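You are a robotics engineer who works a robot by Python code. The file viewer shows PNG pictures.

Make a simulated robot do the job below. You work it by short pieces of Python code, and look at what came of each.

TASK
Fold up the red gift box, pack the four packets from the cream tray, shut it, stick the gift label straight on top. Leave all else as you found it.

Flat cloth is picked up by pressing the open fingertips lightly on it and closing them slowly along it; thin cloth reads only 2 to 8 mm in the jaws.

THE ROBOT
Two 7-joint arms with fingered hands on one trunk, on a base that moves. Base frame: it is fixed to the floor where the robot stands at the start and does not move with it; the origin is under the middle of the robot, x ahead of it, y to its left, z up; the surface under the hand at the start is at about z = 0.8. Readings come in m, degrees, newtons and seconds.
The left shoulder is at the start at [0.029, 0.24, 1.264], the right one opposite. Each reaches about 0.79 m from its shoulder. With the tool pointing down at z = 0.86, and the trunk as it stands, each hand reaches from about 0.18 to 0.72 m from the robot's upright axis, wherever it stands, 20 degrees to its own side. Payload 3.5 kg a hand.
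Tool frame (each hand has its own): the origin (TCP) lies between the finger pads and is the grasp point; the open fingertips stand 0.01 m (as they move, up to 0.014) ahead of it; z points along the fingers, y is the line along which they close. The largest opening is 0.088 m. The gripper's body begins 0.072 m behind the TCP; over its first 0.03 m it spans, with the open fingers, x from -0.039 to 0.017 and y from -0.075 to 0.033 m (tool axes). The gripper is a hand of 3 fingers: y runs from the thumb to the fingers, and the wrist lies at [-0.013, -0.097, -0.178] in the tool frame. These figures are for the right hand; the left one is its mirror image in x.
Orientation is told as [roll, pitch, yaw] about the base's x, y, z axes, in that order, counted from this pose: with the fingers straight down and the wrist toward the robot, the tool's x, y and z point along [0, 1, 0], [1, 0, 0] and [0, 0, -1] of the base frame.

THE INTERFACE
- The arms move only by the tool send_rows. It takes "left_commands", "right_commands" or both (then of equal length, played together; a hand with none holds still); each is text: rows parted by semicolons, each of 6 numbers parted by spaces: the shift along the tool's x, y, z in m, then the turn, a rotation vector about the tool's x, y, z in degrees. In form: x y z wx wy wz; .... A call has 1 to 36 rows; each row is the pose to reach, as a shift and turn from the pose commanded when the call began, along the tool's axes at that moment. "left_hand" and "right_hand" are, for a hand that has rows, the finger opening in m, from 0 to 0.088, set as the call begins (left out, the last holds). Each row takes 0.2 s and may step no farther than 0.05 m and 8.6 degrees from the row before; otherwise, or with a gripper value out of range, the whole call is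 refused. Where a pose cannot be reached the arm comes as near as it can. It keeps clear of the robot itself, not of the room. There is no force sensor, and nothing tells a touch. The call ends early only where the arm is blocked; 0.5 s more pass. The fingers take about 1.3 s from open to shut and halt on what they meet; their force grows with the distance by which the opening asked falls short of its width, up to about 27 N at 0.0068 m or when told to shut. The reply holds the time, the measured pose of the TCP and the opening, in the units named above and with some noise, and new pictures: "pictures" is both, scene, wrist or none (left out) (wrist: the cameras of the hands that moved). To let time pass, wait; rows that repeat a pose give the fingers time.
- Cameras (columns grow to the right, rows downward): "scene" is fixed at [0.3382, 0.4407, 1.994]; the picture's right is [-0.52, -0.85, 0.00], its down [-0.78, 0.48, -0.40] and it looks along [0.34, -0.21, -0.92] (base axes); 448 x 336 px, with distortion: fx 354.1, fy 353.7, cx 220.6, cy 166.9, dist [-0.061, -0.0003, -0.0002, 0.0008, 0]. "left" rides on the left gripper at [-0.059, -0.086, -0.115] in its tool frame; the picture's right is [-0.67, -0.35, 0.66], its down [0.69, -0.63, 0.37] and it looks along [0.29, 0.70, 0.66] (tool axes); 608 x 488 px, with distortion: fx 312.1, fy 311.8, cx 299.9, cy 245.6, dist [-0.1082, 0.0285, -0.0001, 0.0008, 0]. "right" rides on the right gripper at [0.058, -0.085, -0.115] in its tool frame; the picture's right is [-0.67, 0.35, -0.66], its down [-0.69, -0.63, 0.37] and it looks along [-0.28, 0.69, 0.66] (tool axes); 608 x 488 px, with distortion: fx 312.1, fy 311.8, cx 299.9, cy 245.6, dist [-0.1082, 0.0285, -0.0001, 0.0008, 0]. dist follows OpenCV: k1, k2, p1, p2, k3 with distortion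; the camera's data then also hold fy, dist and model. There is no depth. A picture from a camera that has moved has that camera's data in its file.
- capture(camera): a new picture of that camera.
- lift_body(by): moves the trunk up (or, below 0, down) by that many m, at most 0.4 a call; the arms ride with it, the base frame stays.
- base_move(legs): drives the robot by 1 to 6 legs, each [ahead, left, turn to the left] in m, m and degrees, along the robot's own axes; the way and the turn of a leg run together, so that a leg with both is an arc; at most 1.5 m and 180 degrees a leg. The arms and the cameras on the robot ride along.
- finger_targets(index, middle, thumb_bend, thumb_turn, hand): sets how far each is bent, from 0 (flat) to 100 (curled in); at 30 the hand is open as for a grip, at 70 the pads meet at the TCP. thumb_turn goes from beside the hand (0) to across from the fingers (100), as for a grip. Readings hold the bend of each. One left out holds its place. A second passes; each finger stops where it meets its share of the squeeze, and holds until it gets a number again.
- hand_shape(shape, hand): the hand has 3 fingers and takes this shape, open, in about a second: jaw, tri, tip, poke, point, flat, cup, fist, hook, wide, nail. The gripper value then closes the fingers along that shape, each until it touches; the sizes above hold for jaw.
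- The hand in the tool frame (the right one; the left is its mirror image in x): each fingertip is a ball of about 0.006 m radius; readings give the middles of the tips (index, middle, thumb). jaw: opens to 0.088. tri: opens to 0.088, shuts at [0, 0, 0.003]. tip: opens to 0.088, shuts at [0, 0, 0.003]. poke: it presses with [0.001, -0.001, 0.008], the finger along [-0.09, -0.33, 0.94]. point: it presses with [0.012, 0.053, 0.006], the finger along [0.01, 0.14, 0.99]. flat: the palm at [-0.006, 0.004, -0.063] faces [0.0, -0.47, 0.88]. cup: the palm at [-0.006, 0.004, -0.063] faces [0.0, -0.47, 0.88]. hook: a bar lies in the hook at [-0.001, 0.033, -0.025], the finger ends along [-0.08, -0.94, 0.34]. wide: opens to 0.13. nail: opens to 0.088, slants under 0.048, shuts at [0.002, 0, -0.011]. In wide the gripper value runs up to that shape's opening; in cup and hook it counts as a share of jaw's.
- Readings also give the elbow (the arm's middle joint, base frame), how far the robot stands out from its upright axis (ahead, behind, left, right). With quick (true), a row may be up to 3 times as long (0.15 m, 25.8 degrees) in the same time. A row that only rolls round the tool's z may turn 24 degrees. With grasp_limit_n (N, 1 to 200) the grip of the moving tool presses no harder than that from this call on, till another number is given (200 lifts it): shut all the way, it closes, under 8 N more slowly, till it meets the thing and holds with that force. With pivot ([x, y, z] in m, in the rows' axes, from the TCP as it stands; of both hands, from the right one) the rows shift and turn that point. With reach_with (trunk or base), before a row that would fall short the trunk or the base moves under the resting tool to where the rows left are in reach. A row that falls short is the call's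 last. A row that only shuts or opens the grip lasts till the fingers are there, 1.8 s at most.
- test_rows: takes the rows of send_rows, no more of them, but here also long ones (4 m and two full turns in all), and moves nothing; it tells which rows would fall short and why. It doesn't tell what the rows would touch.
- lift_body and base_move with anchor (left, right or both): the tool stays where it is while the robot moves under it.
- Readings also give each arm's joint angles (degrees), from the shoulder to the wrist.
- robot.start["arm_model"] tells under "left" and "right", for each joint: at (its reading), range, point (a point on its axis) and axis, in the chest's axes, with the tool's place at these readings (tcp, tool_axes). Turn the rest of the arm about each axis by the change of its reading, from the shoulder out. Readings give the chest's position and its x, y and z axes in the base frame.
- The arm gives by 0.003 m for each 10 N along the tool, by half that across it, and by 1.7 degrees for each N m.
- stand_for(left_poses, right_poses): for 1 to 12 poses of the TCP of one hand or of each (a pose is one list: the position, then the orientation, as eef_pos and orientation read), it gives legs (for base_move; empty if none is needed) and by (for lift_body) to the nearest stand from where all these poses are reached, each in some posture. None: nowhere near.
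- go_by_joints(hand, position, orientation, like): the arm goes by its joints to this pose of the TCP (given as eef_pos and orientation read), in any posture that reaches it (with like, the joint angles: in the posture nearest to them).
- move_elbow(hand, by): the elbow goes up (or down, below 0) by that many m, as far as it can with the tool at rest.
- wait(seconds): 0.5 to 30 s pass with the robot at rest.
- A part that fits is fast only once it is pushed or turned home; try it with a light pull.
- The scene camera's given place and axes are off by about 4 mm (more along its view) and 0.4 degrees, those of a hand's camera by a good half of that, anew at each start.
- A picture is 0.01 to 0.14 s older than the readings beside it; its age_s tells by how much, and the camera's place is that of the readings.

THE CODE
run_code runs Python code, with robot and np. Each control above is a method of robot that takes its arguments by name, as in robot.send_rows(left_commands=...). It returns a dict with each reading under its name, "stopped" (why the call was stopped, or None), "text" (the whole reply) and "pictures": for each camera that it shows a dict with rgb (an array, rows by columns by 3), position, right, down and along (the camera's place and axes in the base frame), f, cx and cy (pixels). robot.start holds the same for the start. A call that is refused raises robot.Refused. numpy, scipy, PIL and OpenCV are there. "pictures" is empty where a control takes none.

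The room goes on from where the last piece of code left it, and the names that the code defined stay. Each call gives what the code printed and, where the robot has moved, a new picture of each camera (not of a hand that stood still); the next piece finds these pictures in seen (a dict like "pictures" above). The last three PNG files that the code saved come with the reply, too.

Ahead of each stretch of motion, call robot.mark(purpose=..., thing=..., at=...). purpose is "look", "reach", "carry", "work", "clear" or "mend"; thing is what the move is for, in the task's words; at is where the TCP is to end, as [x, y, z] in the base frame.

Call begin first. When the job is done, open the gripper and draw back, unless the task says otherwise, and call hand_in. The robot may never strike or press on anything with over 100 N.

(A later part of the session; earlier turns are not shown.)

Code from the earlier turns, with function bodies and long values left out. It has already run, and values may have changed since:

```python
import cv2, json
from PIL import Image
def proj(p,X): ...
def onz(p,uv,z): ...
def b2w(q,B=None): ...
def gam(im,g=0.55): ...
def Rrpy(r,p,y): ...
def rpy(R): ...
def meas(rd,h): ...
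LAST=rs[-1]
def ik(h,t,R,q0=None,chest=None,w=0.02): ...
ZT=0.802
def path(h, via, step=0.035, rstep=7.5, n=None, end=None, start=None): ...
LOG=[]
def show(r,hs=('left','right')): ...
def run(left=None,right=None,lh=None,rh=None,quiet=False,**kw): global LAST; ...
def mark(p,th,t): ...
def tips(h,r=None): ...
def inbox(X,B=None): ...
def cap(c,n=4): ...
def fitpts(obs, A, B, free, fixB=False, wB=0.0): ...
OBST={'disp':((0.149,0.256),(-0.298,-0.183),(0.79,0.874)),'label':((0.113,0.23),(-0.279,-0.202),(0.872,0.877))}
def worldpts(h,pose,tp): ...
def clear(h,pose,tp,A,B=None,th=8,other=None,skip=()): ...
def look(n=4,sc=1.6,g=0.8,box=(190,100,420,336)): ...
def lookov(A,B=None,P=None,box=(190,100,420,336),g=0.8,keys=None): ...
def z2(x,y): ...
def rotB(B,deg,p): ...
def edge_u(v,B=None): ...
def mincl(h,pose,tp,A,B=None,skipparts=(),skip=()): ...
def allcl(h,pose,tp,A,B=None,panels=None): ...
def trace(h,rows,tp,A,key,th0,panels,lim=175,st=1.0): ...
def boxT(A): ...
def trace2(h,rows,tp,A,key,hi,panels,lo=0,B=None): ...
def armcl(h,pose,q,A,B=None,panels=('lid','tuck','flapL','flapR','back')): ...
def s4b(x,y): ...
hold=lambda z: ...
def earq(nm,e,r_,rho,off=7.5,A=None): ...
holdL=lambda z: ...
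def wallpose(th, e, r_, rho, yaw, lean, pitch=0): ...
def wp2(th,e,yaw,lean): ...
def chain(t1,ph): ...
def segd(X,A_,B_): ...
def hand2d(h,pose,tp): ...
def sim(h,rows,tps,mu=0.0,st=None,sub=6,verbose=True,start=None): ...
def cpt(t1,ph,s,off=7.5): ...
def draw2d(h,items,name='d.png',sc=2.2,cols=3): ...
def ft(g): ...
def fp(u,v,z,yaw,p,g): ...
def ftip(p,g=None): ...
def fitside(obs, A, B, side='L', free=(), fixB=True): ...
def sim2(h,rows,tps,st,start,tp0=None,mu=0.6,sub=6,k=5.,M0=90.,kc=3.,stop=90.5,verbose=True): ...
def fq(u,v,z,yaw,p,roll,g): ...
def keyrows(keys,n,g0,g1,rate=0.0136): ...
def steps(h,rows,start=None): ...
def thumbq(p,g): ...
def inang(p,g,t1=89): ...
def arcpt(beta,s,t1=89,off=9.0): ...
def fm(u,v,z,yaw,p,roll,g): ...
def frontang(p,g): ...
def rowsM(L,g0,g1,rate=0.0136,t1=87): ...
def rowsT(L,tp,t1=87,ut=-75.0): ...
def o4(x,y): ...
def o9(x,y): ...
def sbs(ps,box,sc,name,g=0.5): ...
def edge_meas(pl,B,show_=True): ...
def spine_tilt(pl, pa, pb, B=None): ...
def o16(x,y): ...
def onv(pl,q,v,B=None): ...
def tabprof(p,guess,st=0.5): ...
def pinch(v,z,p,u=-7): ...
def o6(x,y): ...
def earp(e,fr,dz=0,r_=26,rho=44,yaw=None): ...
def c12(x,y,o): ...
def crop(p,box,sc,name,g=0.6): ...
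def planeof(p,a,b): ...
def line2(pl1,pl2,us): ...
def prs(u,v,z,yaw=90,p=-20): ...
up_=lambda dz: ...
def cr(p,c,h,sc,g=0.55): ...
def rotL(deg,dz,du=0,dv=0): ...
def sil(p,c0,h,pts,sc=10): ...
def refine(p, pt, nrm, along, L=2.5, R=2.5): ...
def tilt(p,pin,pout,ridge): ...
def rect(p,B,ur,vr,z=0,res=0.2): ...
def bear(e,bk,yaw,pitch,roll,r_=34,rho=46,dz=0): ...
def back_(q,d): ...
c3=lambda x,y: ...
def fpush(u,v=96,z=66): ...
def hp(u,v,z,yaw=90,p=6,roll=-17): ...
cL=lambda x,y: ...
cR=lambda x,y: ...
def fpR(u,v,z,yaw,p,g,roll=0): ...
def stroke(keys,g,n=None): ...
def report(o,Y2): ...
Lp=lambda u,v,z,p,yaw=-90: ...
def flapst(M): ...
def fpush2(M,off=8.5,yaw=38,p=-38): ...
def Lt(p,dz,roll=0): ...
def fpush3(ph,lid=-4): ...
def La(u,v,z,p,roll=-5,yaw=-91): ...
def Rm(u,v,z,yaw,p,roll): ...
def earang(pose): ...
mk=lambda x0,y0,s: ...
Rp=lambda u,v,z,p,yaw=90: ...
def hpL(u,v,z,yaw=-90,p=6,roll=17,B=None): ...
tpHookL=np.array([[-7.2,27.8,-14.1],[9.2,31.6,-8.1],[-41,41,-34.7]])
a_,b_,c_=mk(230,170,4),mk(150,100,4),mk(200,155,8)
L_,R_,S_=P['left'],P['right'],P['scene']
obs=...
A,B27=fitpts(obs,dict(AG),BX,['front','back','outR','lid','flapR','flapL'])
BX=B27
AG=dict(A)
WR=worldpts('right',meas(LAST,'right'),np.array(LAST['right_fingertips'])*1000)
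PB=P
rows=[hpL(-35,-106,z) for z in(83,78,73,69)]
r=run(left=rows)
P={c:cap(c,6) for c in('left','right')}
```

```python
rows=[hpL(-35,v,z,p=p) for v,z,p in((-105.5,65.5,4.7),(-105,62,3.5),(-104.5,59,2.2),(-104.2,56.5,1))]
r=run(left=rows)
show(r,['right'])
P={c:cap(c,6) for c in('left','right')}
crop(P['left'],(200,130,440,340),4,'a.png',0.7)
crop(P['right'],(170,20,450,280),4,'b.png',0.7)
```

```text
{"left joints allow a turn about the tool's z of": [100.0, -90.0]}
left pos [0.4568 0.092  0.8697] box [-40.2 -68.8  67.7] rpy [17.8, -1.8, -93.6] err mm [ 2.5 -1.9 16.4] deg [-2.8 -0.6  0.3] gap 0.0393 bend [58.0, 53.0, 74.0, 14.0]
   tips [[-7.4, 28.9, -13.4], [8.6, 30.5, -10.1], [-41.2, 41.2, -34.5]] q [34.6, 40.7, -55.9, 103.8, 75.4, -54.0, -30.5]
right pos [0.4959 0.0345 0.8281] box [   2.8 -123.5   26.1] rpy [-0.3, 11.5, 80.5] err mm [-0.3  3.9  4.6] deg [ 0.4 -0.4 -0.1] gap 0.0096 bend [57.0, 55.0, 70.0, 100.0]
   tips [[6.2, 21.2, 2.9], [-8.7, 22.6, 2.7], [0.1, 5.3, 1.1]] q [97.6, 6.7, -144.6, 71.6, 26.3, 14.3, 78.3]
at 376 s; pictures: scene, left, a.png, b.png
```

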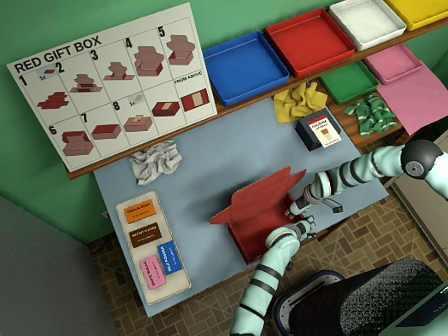

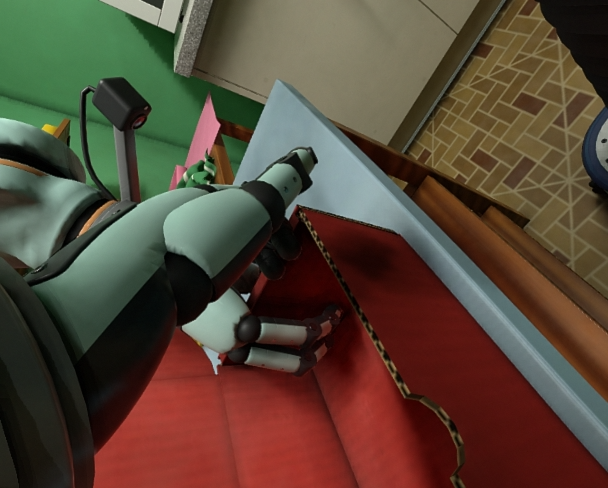

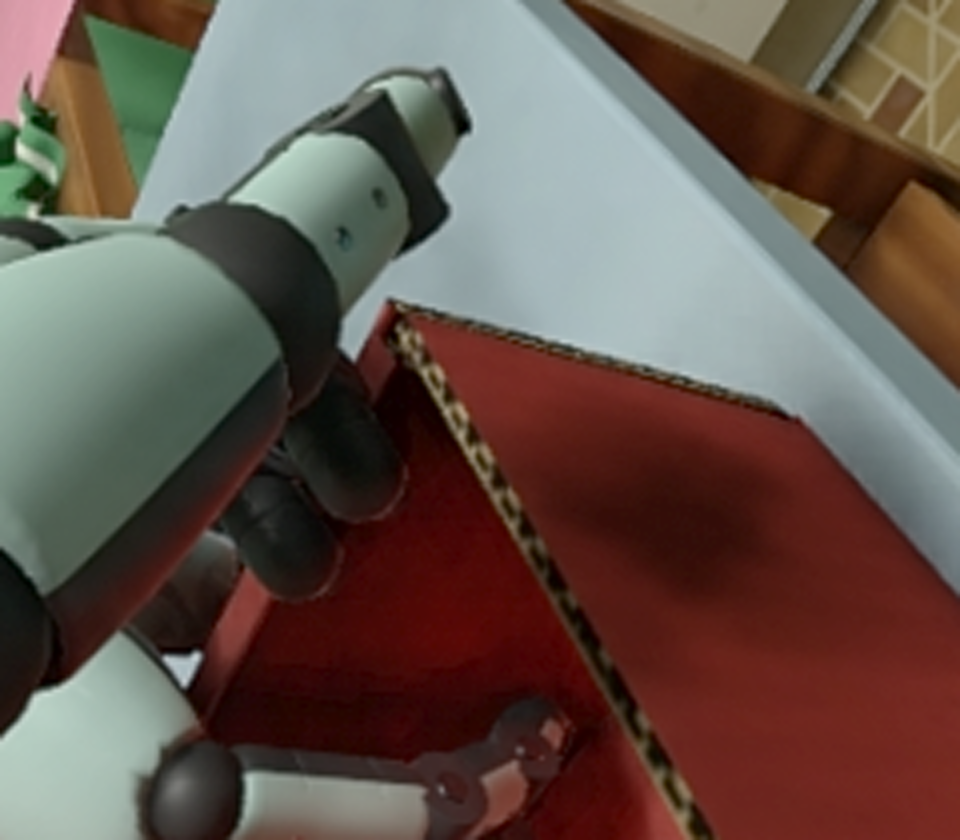

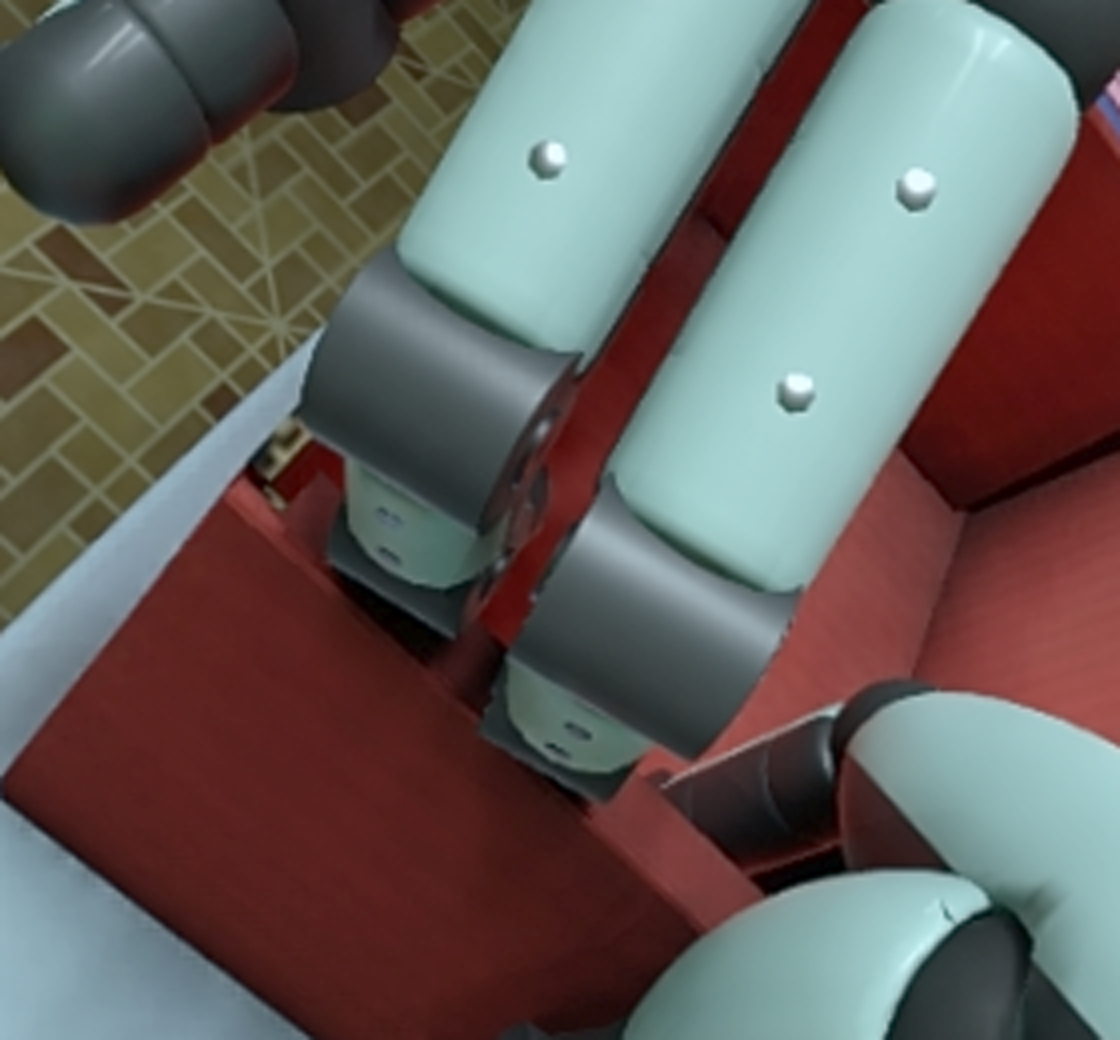

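```python
def prof(p,u,z=81,vr=(-122,-96),B=None):
    vs=np.arange(vr[0],vr[1],0.25);X=np.array([b2w([u/1000,v/1000,ZT+z/1000],B) for v in vs]);q=proj(p,X)
    im=p['rgb'].astype(np.float32);return vs,np.array([cv2.getRectSubPix(im,(1,1),(float(a),float(b)))[0,0] for a,b in q])
ims=[]
for p in(PB['right'],P['right']):
    ims.append(cv2.resize(gam(p['rgb'][200:270,300:380],0.7),None,fx=7,fy=7,interpolation=cv2.INTER_CUBIC))
    vs,c=prof(p,-6);print([(float(v),int(x[0]),int(x[1])) for v,x in zip(vs[::3],c[::3])])
ims2=[cv2.resize(gam(p['rgb'][115:185,205:285],0.7),None,fx=7,fy=7,interpolation=cv2.INTER_CUBIC) for p in(PB['right'],P['right'])]
Image.fromarray(np.vstack([np.hstack(ims),np.hstack(ims2)])).save('a.png')
```

```text
[(-122.0, 76, 111), (-121.25, 76, 112), (-120.5, 78, 115), (-119.75, 78, 114), (-119.0, 79, 115), (-118.25, 80, 116), (-117.5, 81, 116), (-116.75, 82, 115), (-116.0, 83, 116), (-115.25, 84, 115), (-114.5, 86, 115), (-113.75, 89, 113), (-113.0, 95, 111), (-112.25, 101, 102), (-111.5, 83, 64), (-110.75, 64, 28), (-110.0, 68, 27), (-109.25, 62, 25), (-108.5, 29, 8), (-107.75, 9, 0), (-107.0, 26, 9), (-106.25, 32, 11), (-105.5, 21, 3), (-104.75, 12, 2), (-104.0, 7, 2), (-103.25, 5, 2), (-102.5, 4, 2), (-101.75, 4, 4), (-101.0, 5, 5), (-100.25, 3, 2), (-99.5, 4, 3), (-98.75, 4, 3), (-98.0, 5, 4), (-97.25, 8, 7), (-96.5, 10, 9)]
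[(-122.0, 80, 117), (-121.25, 81, 119), (-120.5, 82, 120), (-119.75, 83, 121), (-119.0, 84, 122), (-118.25, 84, 122), (-117.5, 86, 123), (-116.75, 86, 121), (-116.0, 88, 122), (-115.25, 89, 121), (-114.5, 92, 120), (-113.75, 94, 118), (-113.0, 99, 116), (-112.25, 106, 111), (-111.5, 74, 66), (-110.75, 15, 8), (-110.0, 3, 0), (-109.25, 4, 0), (-108.5, 4, 0), (-107.75, 10, 0), (-107.0, 31, 12), (-106.25, 27, 7), (-105.5, 14, 2), (-104.75, 8, 2), (-104.0, 5, 2), (-103.25, 4, 2), (-102.5, 4, 2), (-101.75, 3, 2), (-101.0, 3, 2), (-100.25, 3, 3), (-99.5, 4, 3), (-98.75, 3, 3), (-98.0, 6, 5), (-97.25, 7, 7), (-96.5, 8, 8)]
at 376 s; pictures: a.png
```

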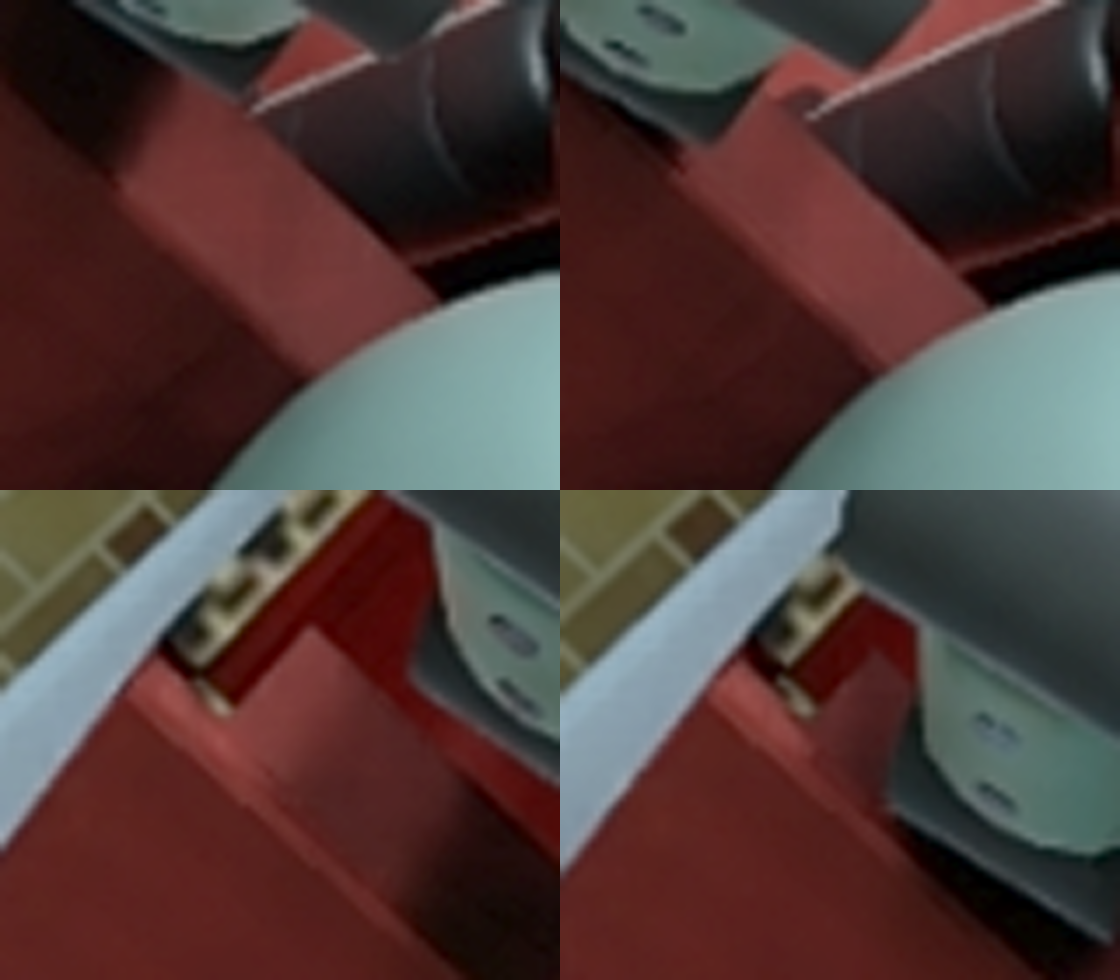

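```python
PP=P
rows=[hpL(-35,-105,66,p=3),hpL(-35,-105.5,80,p=5)]+path('left',[hpL(-37,-98,102,p=3,roll=15),hpL(-42,-70,122,p=-4,roll=10)],step=0.02,start=hpL(-35,-105.5,80,p=5))
for p in rows[2:]: print(clear('left',p,tpHookL,AG,BX,th=7,other=WR))
mark('clear','right inner wall of the red gift box',rows[-1][0])
r=run(left=rows)
show(r,['right'])
P={c:cap(c,6) for c in('left','right')}
ims=[cv2.resize(gam(p['rgb'][200:270,300:380],0.7),None,fx=5,fy=5,interpolation=cv2.INTER_CUBIC) for p in(PB['right'],PP['right'],P['right'])]
ims2=[cv2.resize(gam(p['rgb'][115:185,205:285],0.7),None,fx=5,fy=5,interpolation=cv2.INTER_CUBIC) for p in(PB['right'],PP['right'],P['right'])]
Image.fromarray(np.vstack([np.hstack(ims),np.hstack(ims2)])).save('a.png')
crop(P['left'],(230,130,450,350),5,'b.png',0.55)
```

```text
[]
[]
[]
{"left joints allow a turn about the tool's z of": [270.0, -130.0]}
left pos [0.4509 0.128  0.9163] box [-48.5 -33.3 114.3] rpy [10.4, -3.8, -93.9] err mm [ 1.9  0.  -0.3] deg [ 0.2 -0.4  0.1] gap 0.0401 bend [60.0, 52.0, 74.0, 14.0]
   tips [[-6.0, 28.5, -13.8], [9.2, 31.0, -7.0], [-41.2, 41.2, -34.5]] q [37.8, 49.6, -52.9, 108.2, 94.2, -59.6, -31.4]
right pos [0.4982 0.0356 0.8271] box [   5.  -122.2   25.1] rpy [-0.2, 11.5, 80.6] err mm [2.  5.  3.6] deg [ 0.5 -0.3 -0. ] gap 0.0096 bend [57.0, 55.0, 70.0, 100.0]
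   tips [[6.2, 21.2, 2.9], [-9.3, 22.5, 2.1], [0.1, 5.3, 1.1]] q [97.8, 6.9, -144.4, 72.0, 26.3, 14.1, 78.3]
at 378 s; pictures: scene, left, a.png, b.png
```

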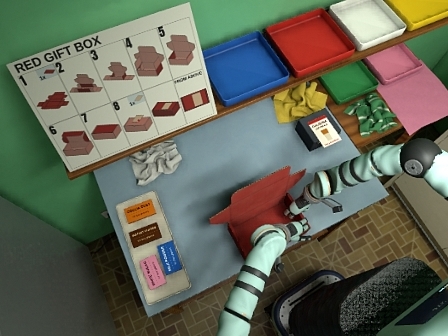

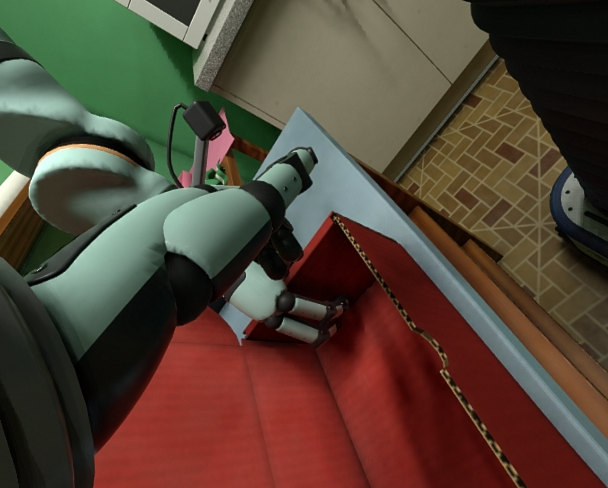

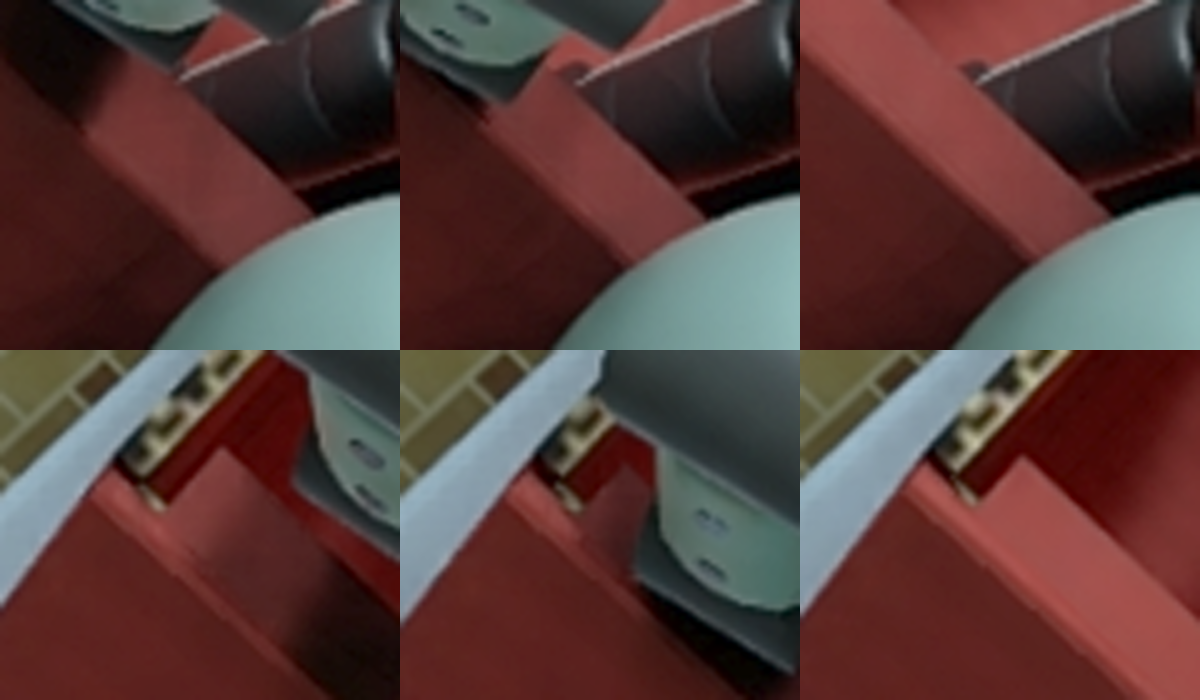

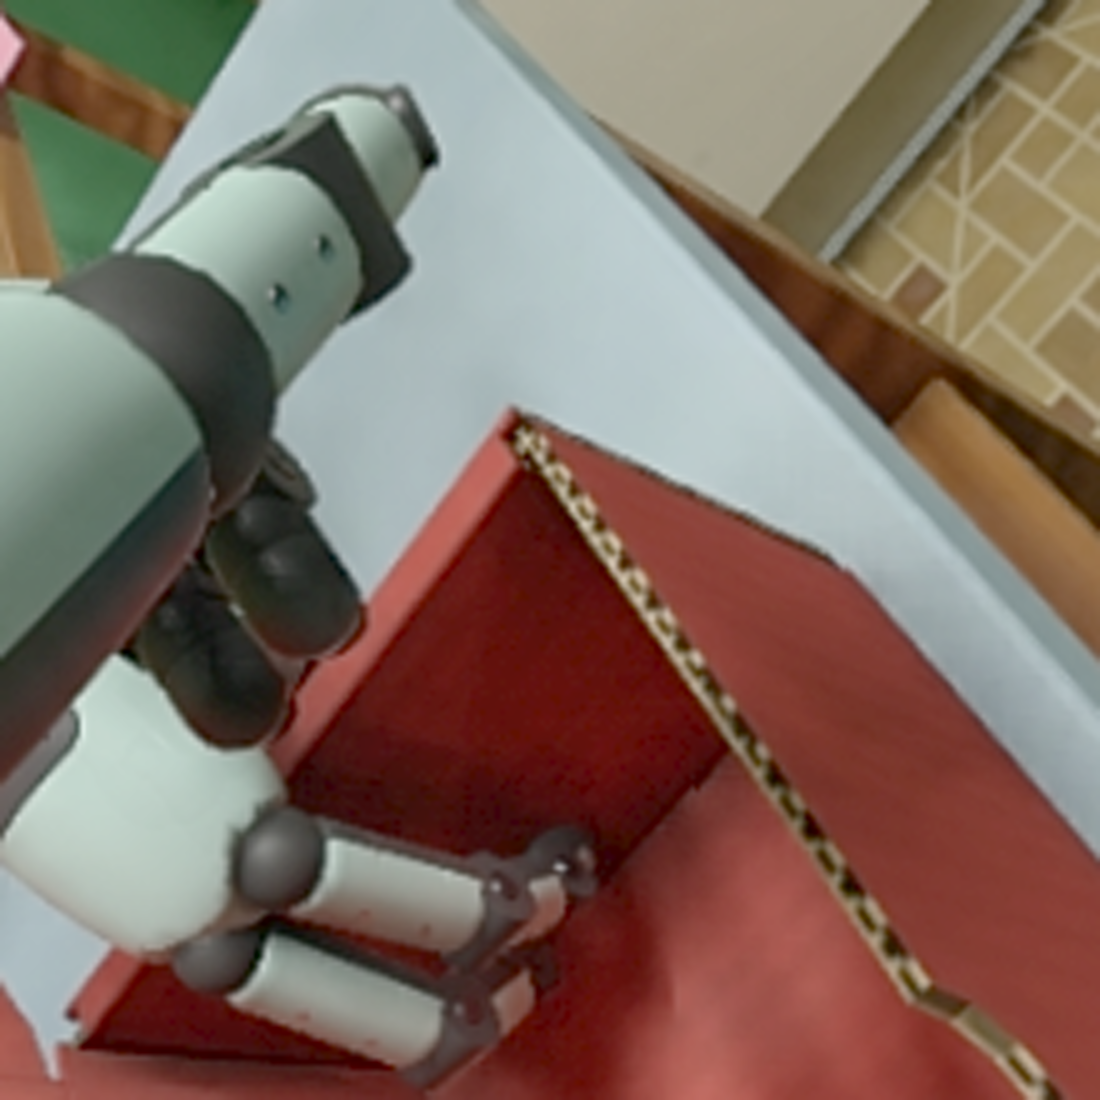

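```python
m=meas(LAST,'right');yw=rpy(m[1])[2]-np.degrees(BX['a']);print(yw,inbox(m[0]))
rows=[Rp(4.5,-122.5,25,11.7,yw),Rp(4.5,-121,26,11.7,yw),Rp(4.5,-118,27.5,11.5,yw),Rp(4.5,-115,29,11,yw),Rp(4.5,-113,30,10.5,yw)]
mark('clear','right inner wall of the red gift box',rows[-1][0])
r=run(right=rows,rh=0.045)
print(inbox(tips('right')))
P={c:cap(c,6) for c in('scene','left','right')}
crop(P['left'],(230,170,450,380),5,'b.png',0.55)
crop(P['right'],(150,80,450,380),3.5,'a.png',0.7)
```

```text
84.53749385927314 [   5.  -122.2   25.1]
{"right joints allow a turn about the tool's z of": [70.0, -50.0]}
right pos [0.498  0.0455 0.8326] box [   4.1 -112.3   30.6] rpy [0.0, 10.5, 80.7] err mm [-0.3  0.7  0.6] deg [0.  0.  0.1] gap 0.0457 bend [50.0, 49.0, 50.0, 100.0]
   tips [[5.3, 27.3, 3.5], [-8.9, 29.2, 3.0], [0.0, -28.8, 2.1]] q [97.8, 7.6, -141.8, 72.5, 20.7, 13.1, 83.4]
[[   1.3  -85.8   22.2]
 [  15.6  -85.1   22.3]
 [   1.4 -140.9   33.8]]
at 381 s; pictures: scene, right, b.png, a.png
```

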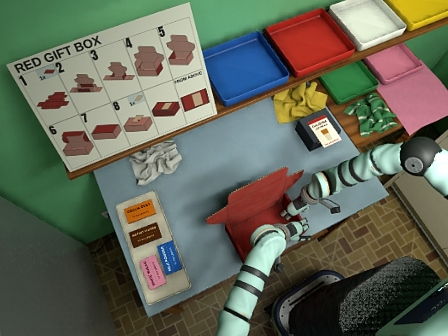

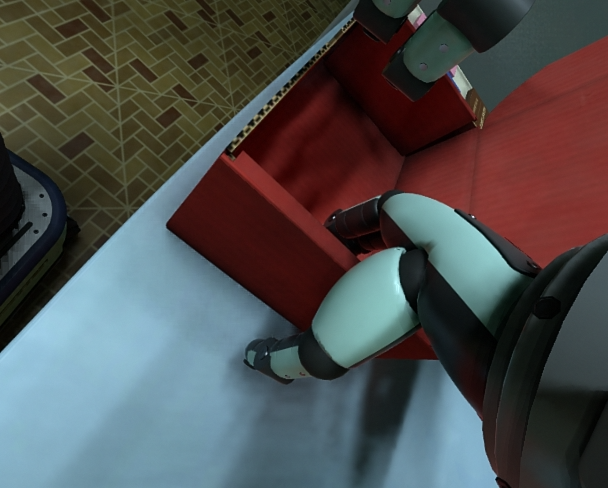

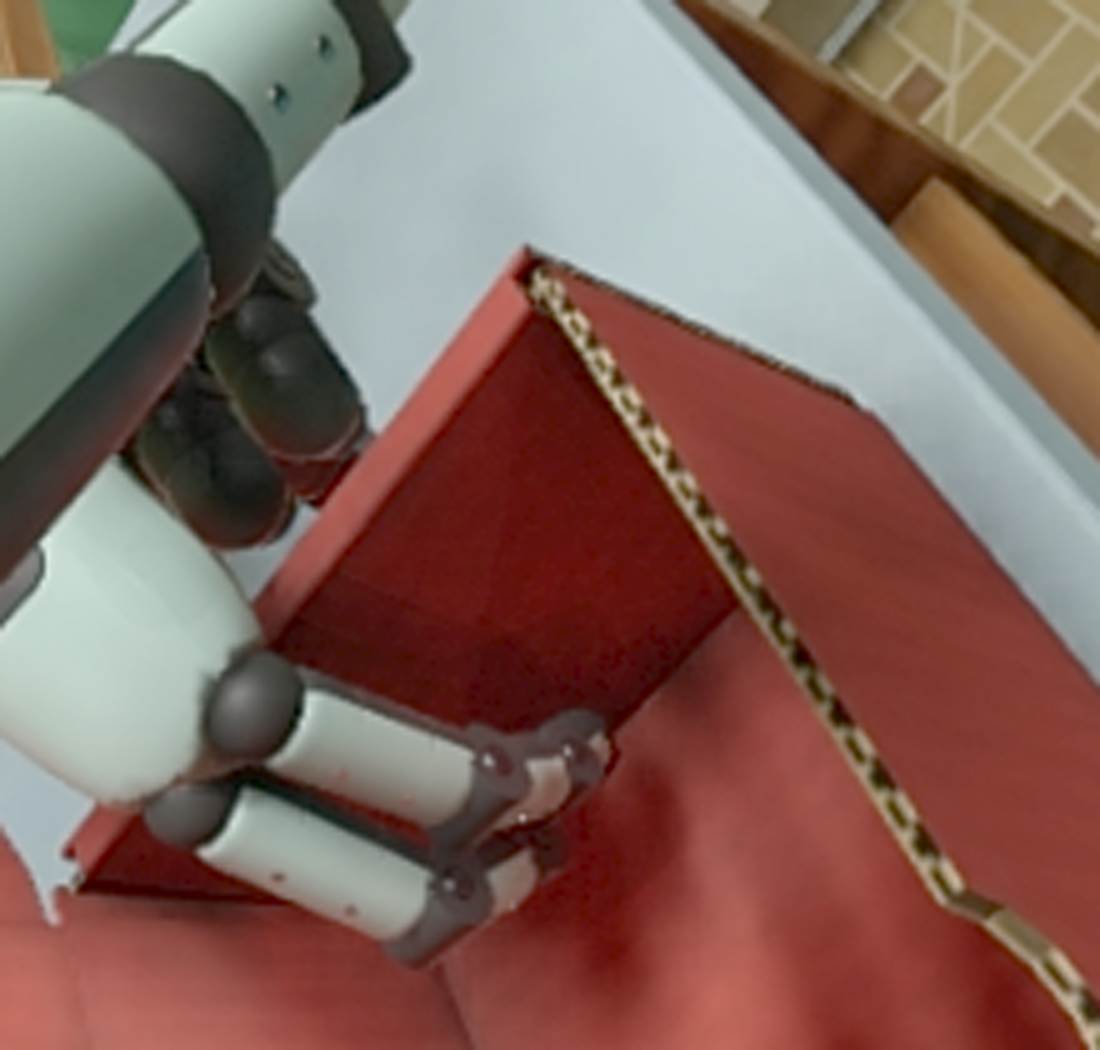

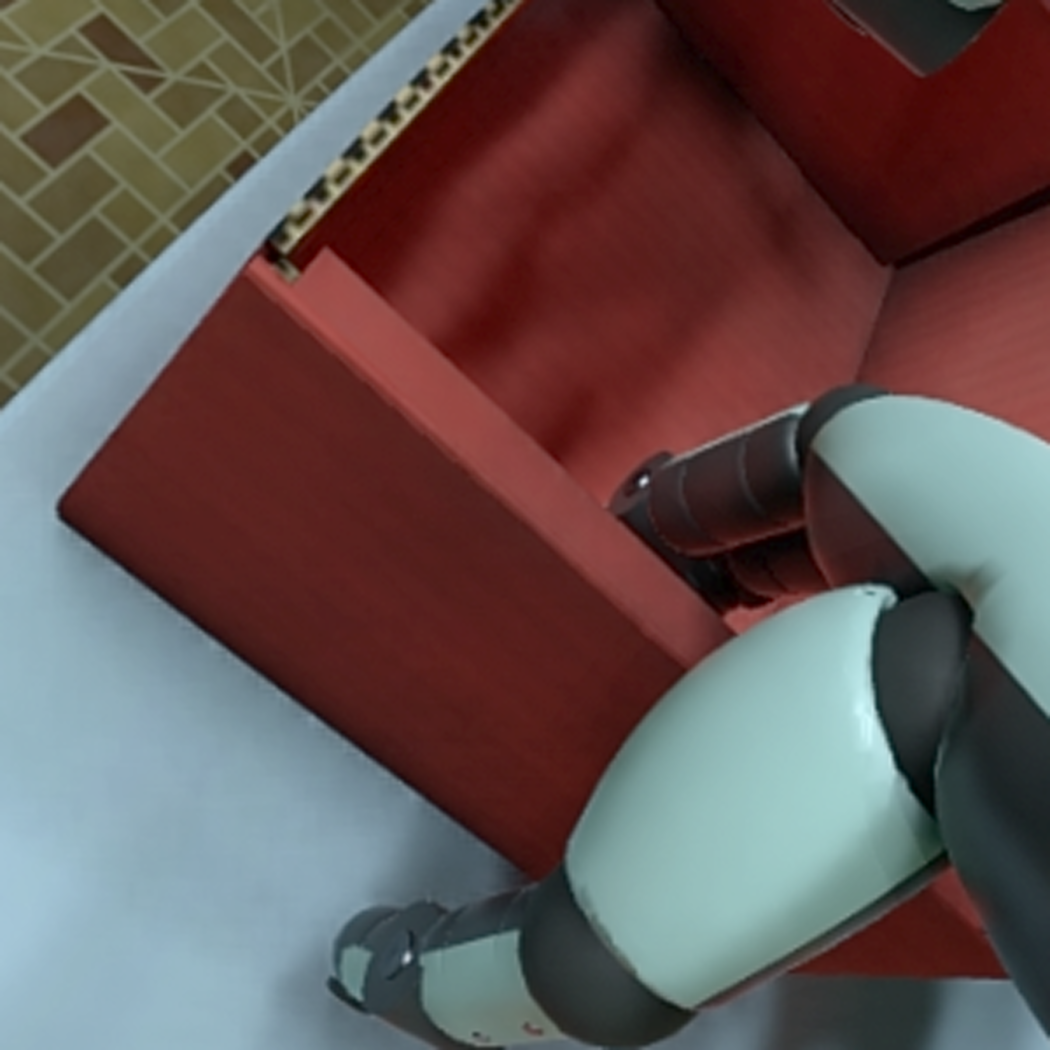

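```python
S_=cap('scene',12)
crop(S_,(105,180,205,310),9,'a.png',1.0)
for z in(0.825,):
    im=rect(S_,dict(c=np.array([0.66,0.52]),a=0.),(-0.21,0.21),(-0.14,0.14),z,0.0004)
```

```text
at 381 s; pictures: a.png
```

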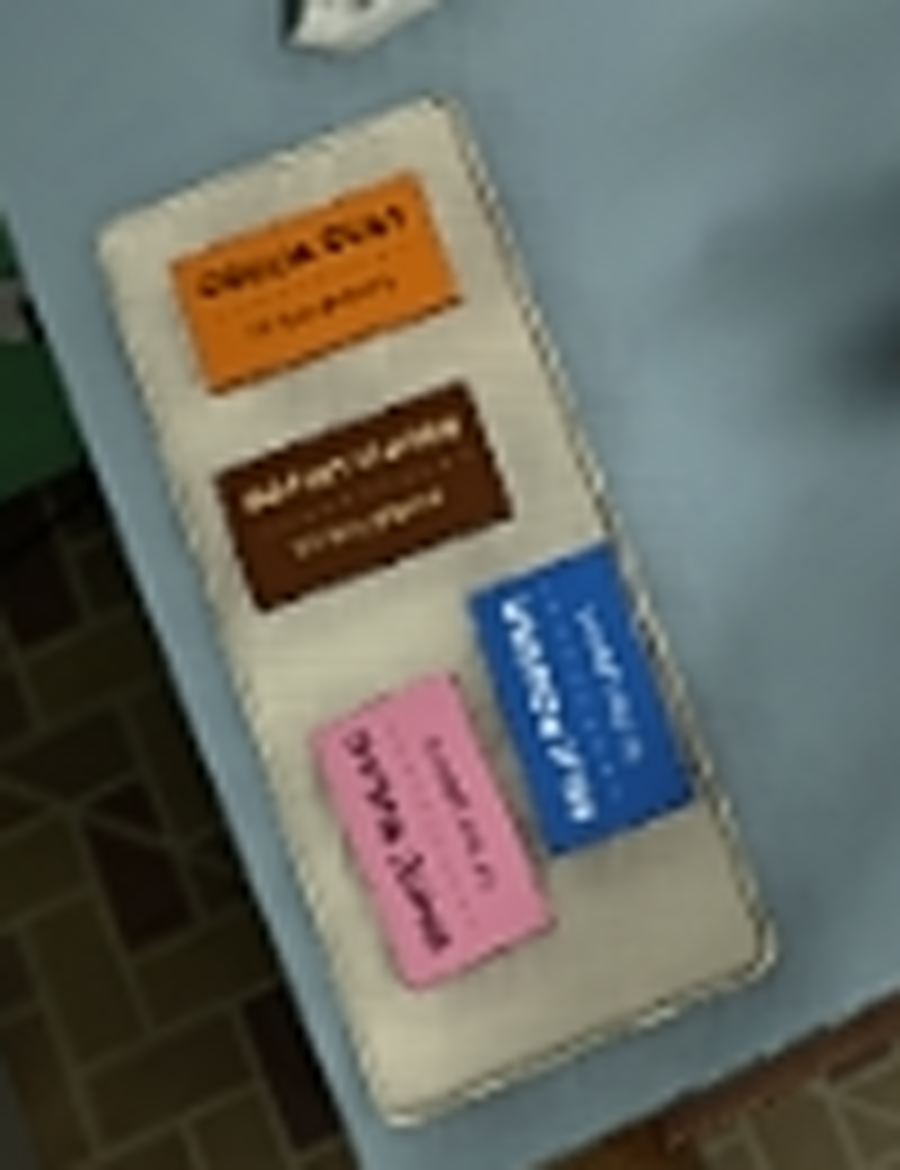

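```python
a_=mk(105,180,9)
PK={'orange':[(170,264),(413,170),(462,296),(212,392)],'brown':[(215,474),(466,380),(514,514),(262,610)],'blue':[(468,594),(608,543),(696,796),(554,852)],'pink':[(310,732),(452,667),(556,920),(412,994)]}
for z in(0.825,0.835):
  for k,c in PK.items():
    X=np.array([onz(S_,a_(*q),z)[0] for q in c]);e=[np.linalg.norm(X[(i+1)%4]-X[i])*1000 for i in range(4)]
    d=(X[1]-X[0]+X[2]-X[3]) if e[0]>e[1] else (X[2]-X[1]+X[3]-X[0])
    print(z,k,X.mean(0).round(4),np.round(e,1),round(np.degrees(np.arctan2(d[1],d[0])),1))
print([onz(S_,a_(*q),0.812)[0].round(3) for q in((92,222),(446,88),(786,968),(385,1135))])
im,us,vs=rect(S_,dict(c=np.array([0.66,0.52]),a=0.),(-210,210),(-140,140),25,0.4)
Image.fromarray(im[::-1,::-1]).save('a.png')
print(LAST['robot x, y, heading'],LAST['stands out'],LAST['trunk travel left (down, up)'],LAST['chest position'])
```

```text
0.825 orange [0.7853 0.4948 0.825 ] [98.4 55.3 99.5 54.5] -98.8
0.825 brown [0.7012 0.5156 0.825 ] [98.6 55.2 97.5 55.3] -99.7
0.825 blue [0.5945 0.4815 0.825 ] [54.  98.1 53.6 99.1] 170.4
0.825 pink [0.5808 0.5495 0.825 ] [ 55.3  98.6  55.5 100.5] 174.4
0.835 orange [0.7814 0.4943 0.835 ] [97.6 54.9 98.7 54. ] -98.8
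0.835 brown [0.6981 0.515  0.835 ] [97.7 54.7 96.7 54.8] -99.7
0.835 blue [0.5923 0.4811 0.835 ] [53.5 97.3 53.2 98.2] 170.4
0.835 pink [0.5788 0.5485 0.835 ] [54.8 97.7 55.  99.6] 174.4
[array([0.857, 0.56 , 0.812]), array([0.834, 0.416, 0.812]), array([0.475, 0.465, 0.812]), array([0.498, 0.614, 0.812])]
[0.0592, 0.0289, 0.0] [0.489, 0.259, 0.507, 0.308] [-0.338, 0.116] [0.043, 0.0317, 1.2631]
at 381 s; pictures: a.png
```

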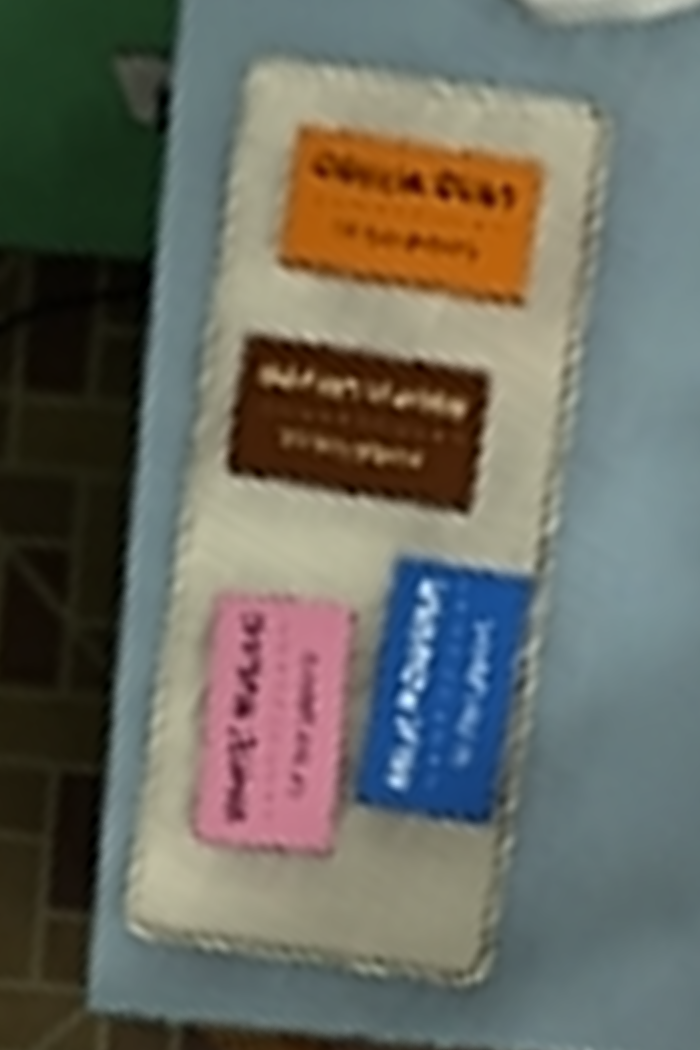

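```python
b_=mk(230,170,5);a_=mk(150,80,3.5)
L_,R_=P['left'],P['right']
obs=[(L_,b_(538,272),'front',(-146,-110.5)),(L_,b_(958,895),'front',(-146,-12)),(L_,b_(527,245),'outR',(-68,-192)),(L_,b_(66,852),'outR',(68,-192)),(L_,b_(872,410),'base',(-68.5,-112.5),-1.25),(L_,b_(56,925),'lid',(146,-102)),
(R_,a_(57,510),'base',(-68,-113.7),-0.5),(R_,a_(255,262),'outR',(-68,-192)),(R_,a_(277,243),'front',(-146,-110.5)),(R_,a_(892,266),'base',(66.3,105),1.25),(R_,a_(525,875),'base',((-68,-113.7),(68,-113.7)),-0.5)]
A,B28=fitpts(obs,dict(AG),dict(c=b2w([0.002,0.008,ZT])[:2],a=BX['a']),['front','back','outR'])
BX=B28;AG=dict(A)
yb=np.degrees(BX['a'])
poses=[[0.785,0.495,0.818,0,-5,-9],[0.701,0.516,0.818,0,-5,-10],[0.594,0.481,0.818,5,0,-99.6],[0.581,0.55,0.818,5,0,-95.6]]
poses+=[list(b2w([0.01,v,ZT+z]))+[5,0,yb-90] for v,z in((-0.04,0.015),(0.04,0.015),(-0.04,0.12),(0.04,0.12))]+[[0.785,0.495,0.88,0,-5,-9]]
poses=[[round(float(x),4) for x in p] for p in poses]
r=robot.stand_for(left_poses=poses);print({k:v for k,v in r.items() if k not in('pictures',)} if len(r)<8 else r['text'])
```

```text
c [0.5061 0.1679] yaw -3.91 {'front': 90.2, 'back': 88.0, 'outR': 88.5} res [1.8 1.6 2.  2.9 0.6 1.3 1.4 1.4 0.9 2.1 2.7]
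{'stopped': None, 'text': 'legs: [[0.075, 0.075, 0.0]]\nby: -0.3', 'legs': [[0.075, 0.075, 0.0]], 'by': -0.3}
at 381 s; pictures: scene
```

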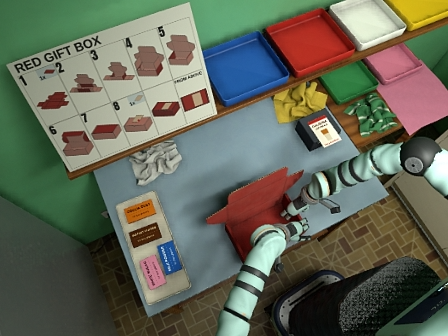

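```python
import types
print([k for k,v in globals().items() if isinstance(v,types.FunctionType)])
am=robot.start['arm_model'];print(am['left']);print(LAST['chest position'],LAST['chest axes'])
print([(round(r['clock']),r['chest position'],r['trunk travel left (down, up)']) for r in LOG[::25]])
print(OBST)
```

```text
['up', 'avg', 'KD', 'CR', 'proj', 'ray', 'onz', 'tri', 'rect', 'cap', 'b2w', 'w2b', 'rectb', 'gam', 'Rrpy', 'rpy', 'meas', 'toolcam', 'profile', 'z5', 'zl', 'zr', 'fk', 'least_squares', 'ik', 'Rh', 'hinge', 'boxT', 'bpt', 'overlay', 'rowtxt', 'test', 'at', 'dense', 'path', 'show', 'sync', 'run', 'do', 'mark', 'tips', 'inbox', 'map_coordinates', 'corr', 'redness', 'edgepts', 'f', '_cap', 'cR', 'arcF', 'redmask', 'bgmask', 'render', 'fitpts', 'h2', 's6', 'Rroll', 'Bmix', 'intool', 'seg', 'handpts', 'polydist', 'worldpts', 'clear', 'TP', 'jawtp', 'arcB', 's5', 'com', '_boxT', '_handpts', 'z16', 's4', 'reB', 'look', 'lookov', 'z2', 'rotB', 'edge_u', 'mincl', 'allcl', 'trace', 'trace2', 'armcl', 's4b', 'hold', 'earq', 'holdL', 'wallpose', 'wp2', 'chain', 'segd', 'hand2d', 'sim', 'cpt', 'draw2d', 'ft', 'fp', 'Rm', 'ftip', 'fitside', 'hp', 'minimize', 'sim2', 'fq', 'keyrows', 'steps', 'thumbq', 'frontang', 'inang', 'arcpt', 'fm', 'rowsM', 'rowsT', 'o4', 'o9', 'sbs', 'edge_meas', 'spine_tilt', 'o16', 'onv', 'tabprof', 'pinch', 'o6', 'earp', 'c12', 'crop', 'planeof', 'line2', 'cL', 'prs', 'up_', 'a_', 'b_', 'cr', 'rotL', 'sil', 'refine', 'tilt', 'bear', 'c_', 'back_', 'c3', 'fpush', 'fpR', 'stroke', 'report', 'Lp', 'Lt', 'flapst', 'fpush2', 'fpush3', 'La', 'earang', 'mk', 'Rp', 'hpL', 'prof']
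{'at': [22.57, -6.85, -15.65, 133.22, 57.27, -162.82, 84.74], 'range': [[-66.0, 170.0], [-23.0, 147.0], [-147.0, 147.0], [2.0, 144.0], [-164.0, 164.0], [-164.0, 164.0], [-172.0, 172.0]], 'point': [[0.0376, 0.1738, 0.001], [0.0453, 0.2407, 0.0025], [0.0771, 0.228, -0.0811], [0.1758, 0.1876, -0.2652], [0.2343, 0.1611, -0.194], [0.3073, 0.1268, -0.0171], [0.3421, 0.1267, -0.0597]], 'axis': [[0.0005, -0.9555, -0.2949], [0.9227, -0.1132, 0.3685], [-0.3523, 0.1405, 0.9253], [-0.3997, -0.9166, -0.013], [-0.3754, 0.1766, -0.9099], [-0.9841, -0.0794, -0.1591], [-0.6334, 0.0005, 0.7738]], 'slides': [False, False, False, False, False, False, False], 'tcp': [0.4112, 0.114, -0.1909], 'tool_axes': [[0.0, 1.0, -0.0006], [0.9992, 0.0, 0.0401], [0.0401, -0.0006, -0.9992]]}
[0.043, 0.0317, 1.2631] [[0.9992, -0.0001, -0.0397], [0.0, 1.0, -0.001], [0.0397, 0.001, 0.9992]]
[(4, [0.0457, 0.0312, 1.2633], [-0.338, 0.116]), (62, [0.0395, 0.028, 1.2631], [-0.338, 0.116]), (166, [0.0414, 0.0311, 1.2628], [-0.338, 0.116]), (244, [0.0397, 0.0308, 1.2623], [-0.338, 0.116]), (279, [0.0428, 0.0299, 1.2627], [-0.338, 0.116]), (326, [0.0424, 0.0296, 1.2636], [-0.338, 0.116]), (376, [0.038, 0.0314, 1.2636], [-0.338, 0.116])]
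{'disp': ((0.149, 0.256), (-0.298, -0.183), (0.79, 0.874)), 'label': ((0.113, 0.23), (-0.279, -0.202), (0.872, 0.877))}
at 381 s; pictures: none, as the robot has not moved
```

```python
cp0=np.array(LAST['chest position']);cR0=np.array(LAST['chest axes']).T
def reach(h,t,R,dx=0,dy=0,dz=0,q0=None):
    q,rs,pts=ik(h,np.array(t),R,q0,chest=(cp0+[dx,dy,dz],cR0));return q,rs,pts
q0=[38,30,-53,73,100,-60,-40]
T={'orange0':([0.785,0.495,0.818],(0,0,-9)),'orange-15':([0.785,0.495,0.818],(0,-15,-9)),'brown':([0.701,0.516,0.818],(0,0,-10)),'blue':([0.594,0.481,0.818],(5,0,-99.6)),'pink':([0.581,0.55,0.818],(5,0,-95.6)),
'boxR':(b2w([0.01,-0.04,ZT+.015]),(5,0,yb-90)),'boxL':(b2w([0.01,0.04,ZT+.015]),(5,0,yb-90)),'boxRup':(b2w([0.01,-0.04,ZT+.11]),(5,0,yb-90))}
for d in[(0.05,0.12,0),(0.05,0.2,0),(0.05,0.15,-0.08),(0.06,0.15,-0.12),(0.05,0.15,-0.16),(0.07,0.2,-0.1)]:
    print(d)
    for k,(t,o) in T.items():
        q,rs,pts=reach('left',t,Rrpy(*o),*d,q0=q0);print('   ',k,round(rs,1),q.round(),pts[3].round(2))
```

```text
(0.05, 0.12, 0)
    orange0 28.3 [ 61.  27. -75.  11. 120. -28. -23.] [0.41 0.45 1.13]
    orange-15 12.5 [ 55.  26. -51.  11. 130. -18. -60.] [0.4  0.46 1.12]
    brown 0.0 [ 42.  42. -43.  49.  76. -39.   5.] [0.34 0.55 1.1 ]
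    blue 0.0 [ 41.  41. -37.  43. 125. -92. -85.] [0.34 0.55 1.1 ]
    pink 0.0 [ 41.  44. -32.  33. 128. -97. -91.] [0.34 0.56 1.11]
    boxR 0.0 [ 42.  21. -60.  79.  84. -60. -31.] [0.35 0.45 1.05]
    boxL 0.0 [ 38.  32. -56.  84.  91. -61. -39.] [0.33 0.51 1.06]
    boxRup 0.0 [ 49.  27. -58.  94.  88. -70. -15.] [0.38 0.47 1.09]
(0.05, 0.2, 0)
    orange0 18.3 [ 63.  20. -74.  11. 105. -27.  -8.] [0.42 0.49 1.13]
    orange-15 0.5 [ 56.  19. -47.  12. 102. -14. -37.] [0.4  0.5  1.11]
    brown 0.0 [ 38.  34. -35.  57.  55. -48.  22.] [0.34 0.6  1.07]
    blue 0.0 [ 40.  39. -41.  55. 120. -84. -75.] [0.34 0.62 1.09]
    pink 0.0 [ 36.  44. -37.  54. 123. -86. -79.] [0.32 0.65 1.1 ]
    boxR 0.0 [ 47.   8. -62.  66.  80. -58. -29.] [0.36 0.46 1.06]
    boxL 0.0 [ 43.  21. -59.  77.  85. -60. -32.] [0.35 0.53 1.05]
    boxRup 0.0 [ 54.  15. -60.  83.  84. -69. -12.] [0.39 0.48 1.09]
(0.05, 0.15, -0.08)
    orange0 0.0 [ 63.  31. -54.  24.  89. -44.  -0.] [0.42 0.5  1.08]
    orange-15 0.0 [ 47.  35. -33.  47.  61. -33.   7.] [0.37 0.55 1.03]
    brown 0.0 [ 40.  46. -35.  69.  68. -57.  24.] [0.33 0.6  1.03]
    blue 0.0 [ 41.  51. -40.  66. 129. -92. -68.] [0.33 0.62 1.05]
    pink 0.0 [ 37.  55. -35.  62. 133. -94. -72.] [0.31 0.64 1.06]
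    boxR 0.0 [ 49.  22. -59.  88.  85. -68. -16.] [0.38 0.48 1.  ]
    boxL 0.0 [ 45.  34. -56.  95.  92. -68. -23.] [0.36 0.54 1.01]
    boxRup 0.0 [ 60.  27. -58.  98.  94. -74.  -3.] [0.41 0.49 1.06]
(0.06, 0.15, -0.12)
    orange0 0.0 [ 59.  40. -49.  45.  79. -53.  17.] [0.41 0.55 1.05]
    orange-15 0.0 [ 44.  38. -26.  60.  57. -44.  16.] [0.36 0.57 0.98]
    brown 0.0 [ 39.  51. -33.  77.  70. -64.  30.] [0.33 0.62 1.01]
    blue 0.0 [ 42.  56. -40.  75. 132. -92. -62.] [0.33 0.64 1.03]
    pink 0.0 [ 37.  62. -35.  71. 136. -95. -66.] [0.3  0.66 1.04]
    boxR 0.0 [ 52.  25. -59.  95.  87. -72.  -8.] [0.4  0.48 0.98]
    boxL 0.0 [ 48.  37. -56. 102.  94. -71. -15.] [0.38 0.55 0.99]
    boxRup 0.0 [ 64.  30. -58. 102.  98. -76.   3.] [0.43 0.49 1.04]
(0.05, 0.15, -0.16)
    orange0 0.0 [ 63.  42. -49.  45.  83. -57.  18.] [0.41 0.55 1.03]
    orange-15 0.0 [ 47.  40. -29.  61.  60. -48.  19.] [0.37 0.57 0.97]
    brown 0.0 [ 44.  54. -36.  78.  75. -67.  33.] [0.33 0.63 0.99]
    blue 0.0 [ 46.  59. -40.  75. 136. -96. -58.] [0.33 0.64 1.01]
    pink 0.0 [ 41.  64. -36.  72. 140. -98. -62.] [0.3  0.66 1.02]
    boxR 0.0 [ 58.  27. -58.  97.  92. -74.  -5.] [0.41 0.49 0.97]
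    boxL 0.0 [ 53.  39. -55. 103.  99. -73. -12.] [0.38 0.55 0.98]
    boxRup 0.0 [ 70.  32. -58. 101. 104. -77.   4.] [0.43 0.49 1.04]
(0.07, 0.2, -0.1)
    orange0 0.0 [ 56.  36. -45.  51.  68. -55.  27.] [0.42 0.59 1.04]
    orange-15 0.0 [ 40.  29. -21.  64.  44. -48.  21.] [0.37 0.58 0.97]
    brown 0.0 [ 35.  42. -28.  82.  60. -69.  36.] [0.34 0.64 0.99]
    blue 0.0 [ 41.  53. -43.  80. 125. -85. -58.] [0.34 0.68 1.04]
    pink 0.0 [ 35.  60. -38.  79. 130. -87. -63.] [0.31 0.71 1.04]
    boxR 0.0 [ 52.  15. -60.  88.  81. -71.  -7.] [0.4  0.49 0.98]
    boxL 0.0 [ 48.  28. -58.  98.  87. -71. -12.] [0.39 0.56 0.99]
    boxRup 0.0 [ 64.  20. -59.  97.  91. -76.   5.] [0.44 0.5  1.04]
at 381 s; pictures: none, as the robot has not moved
```

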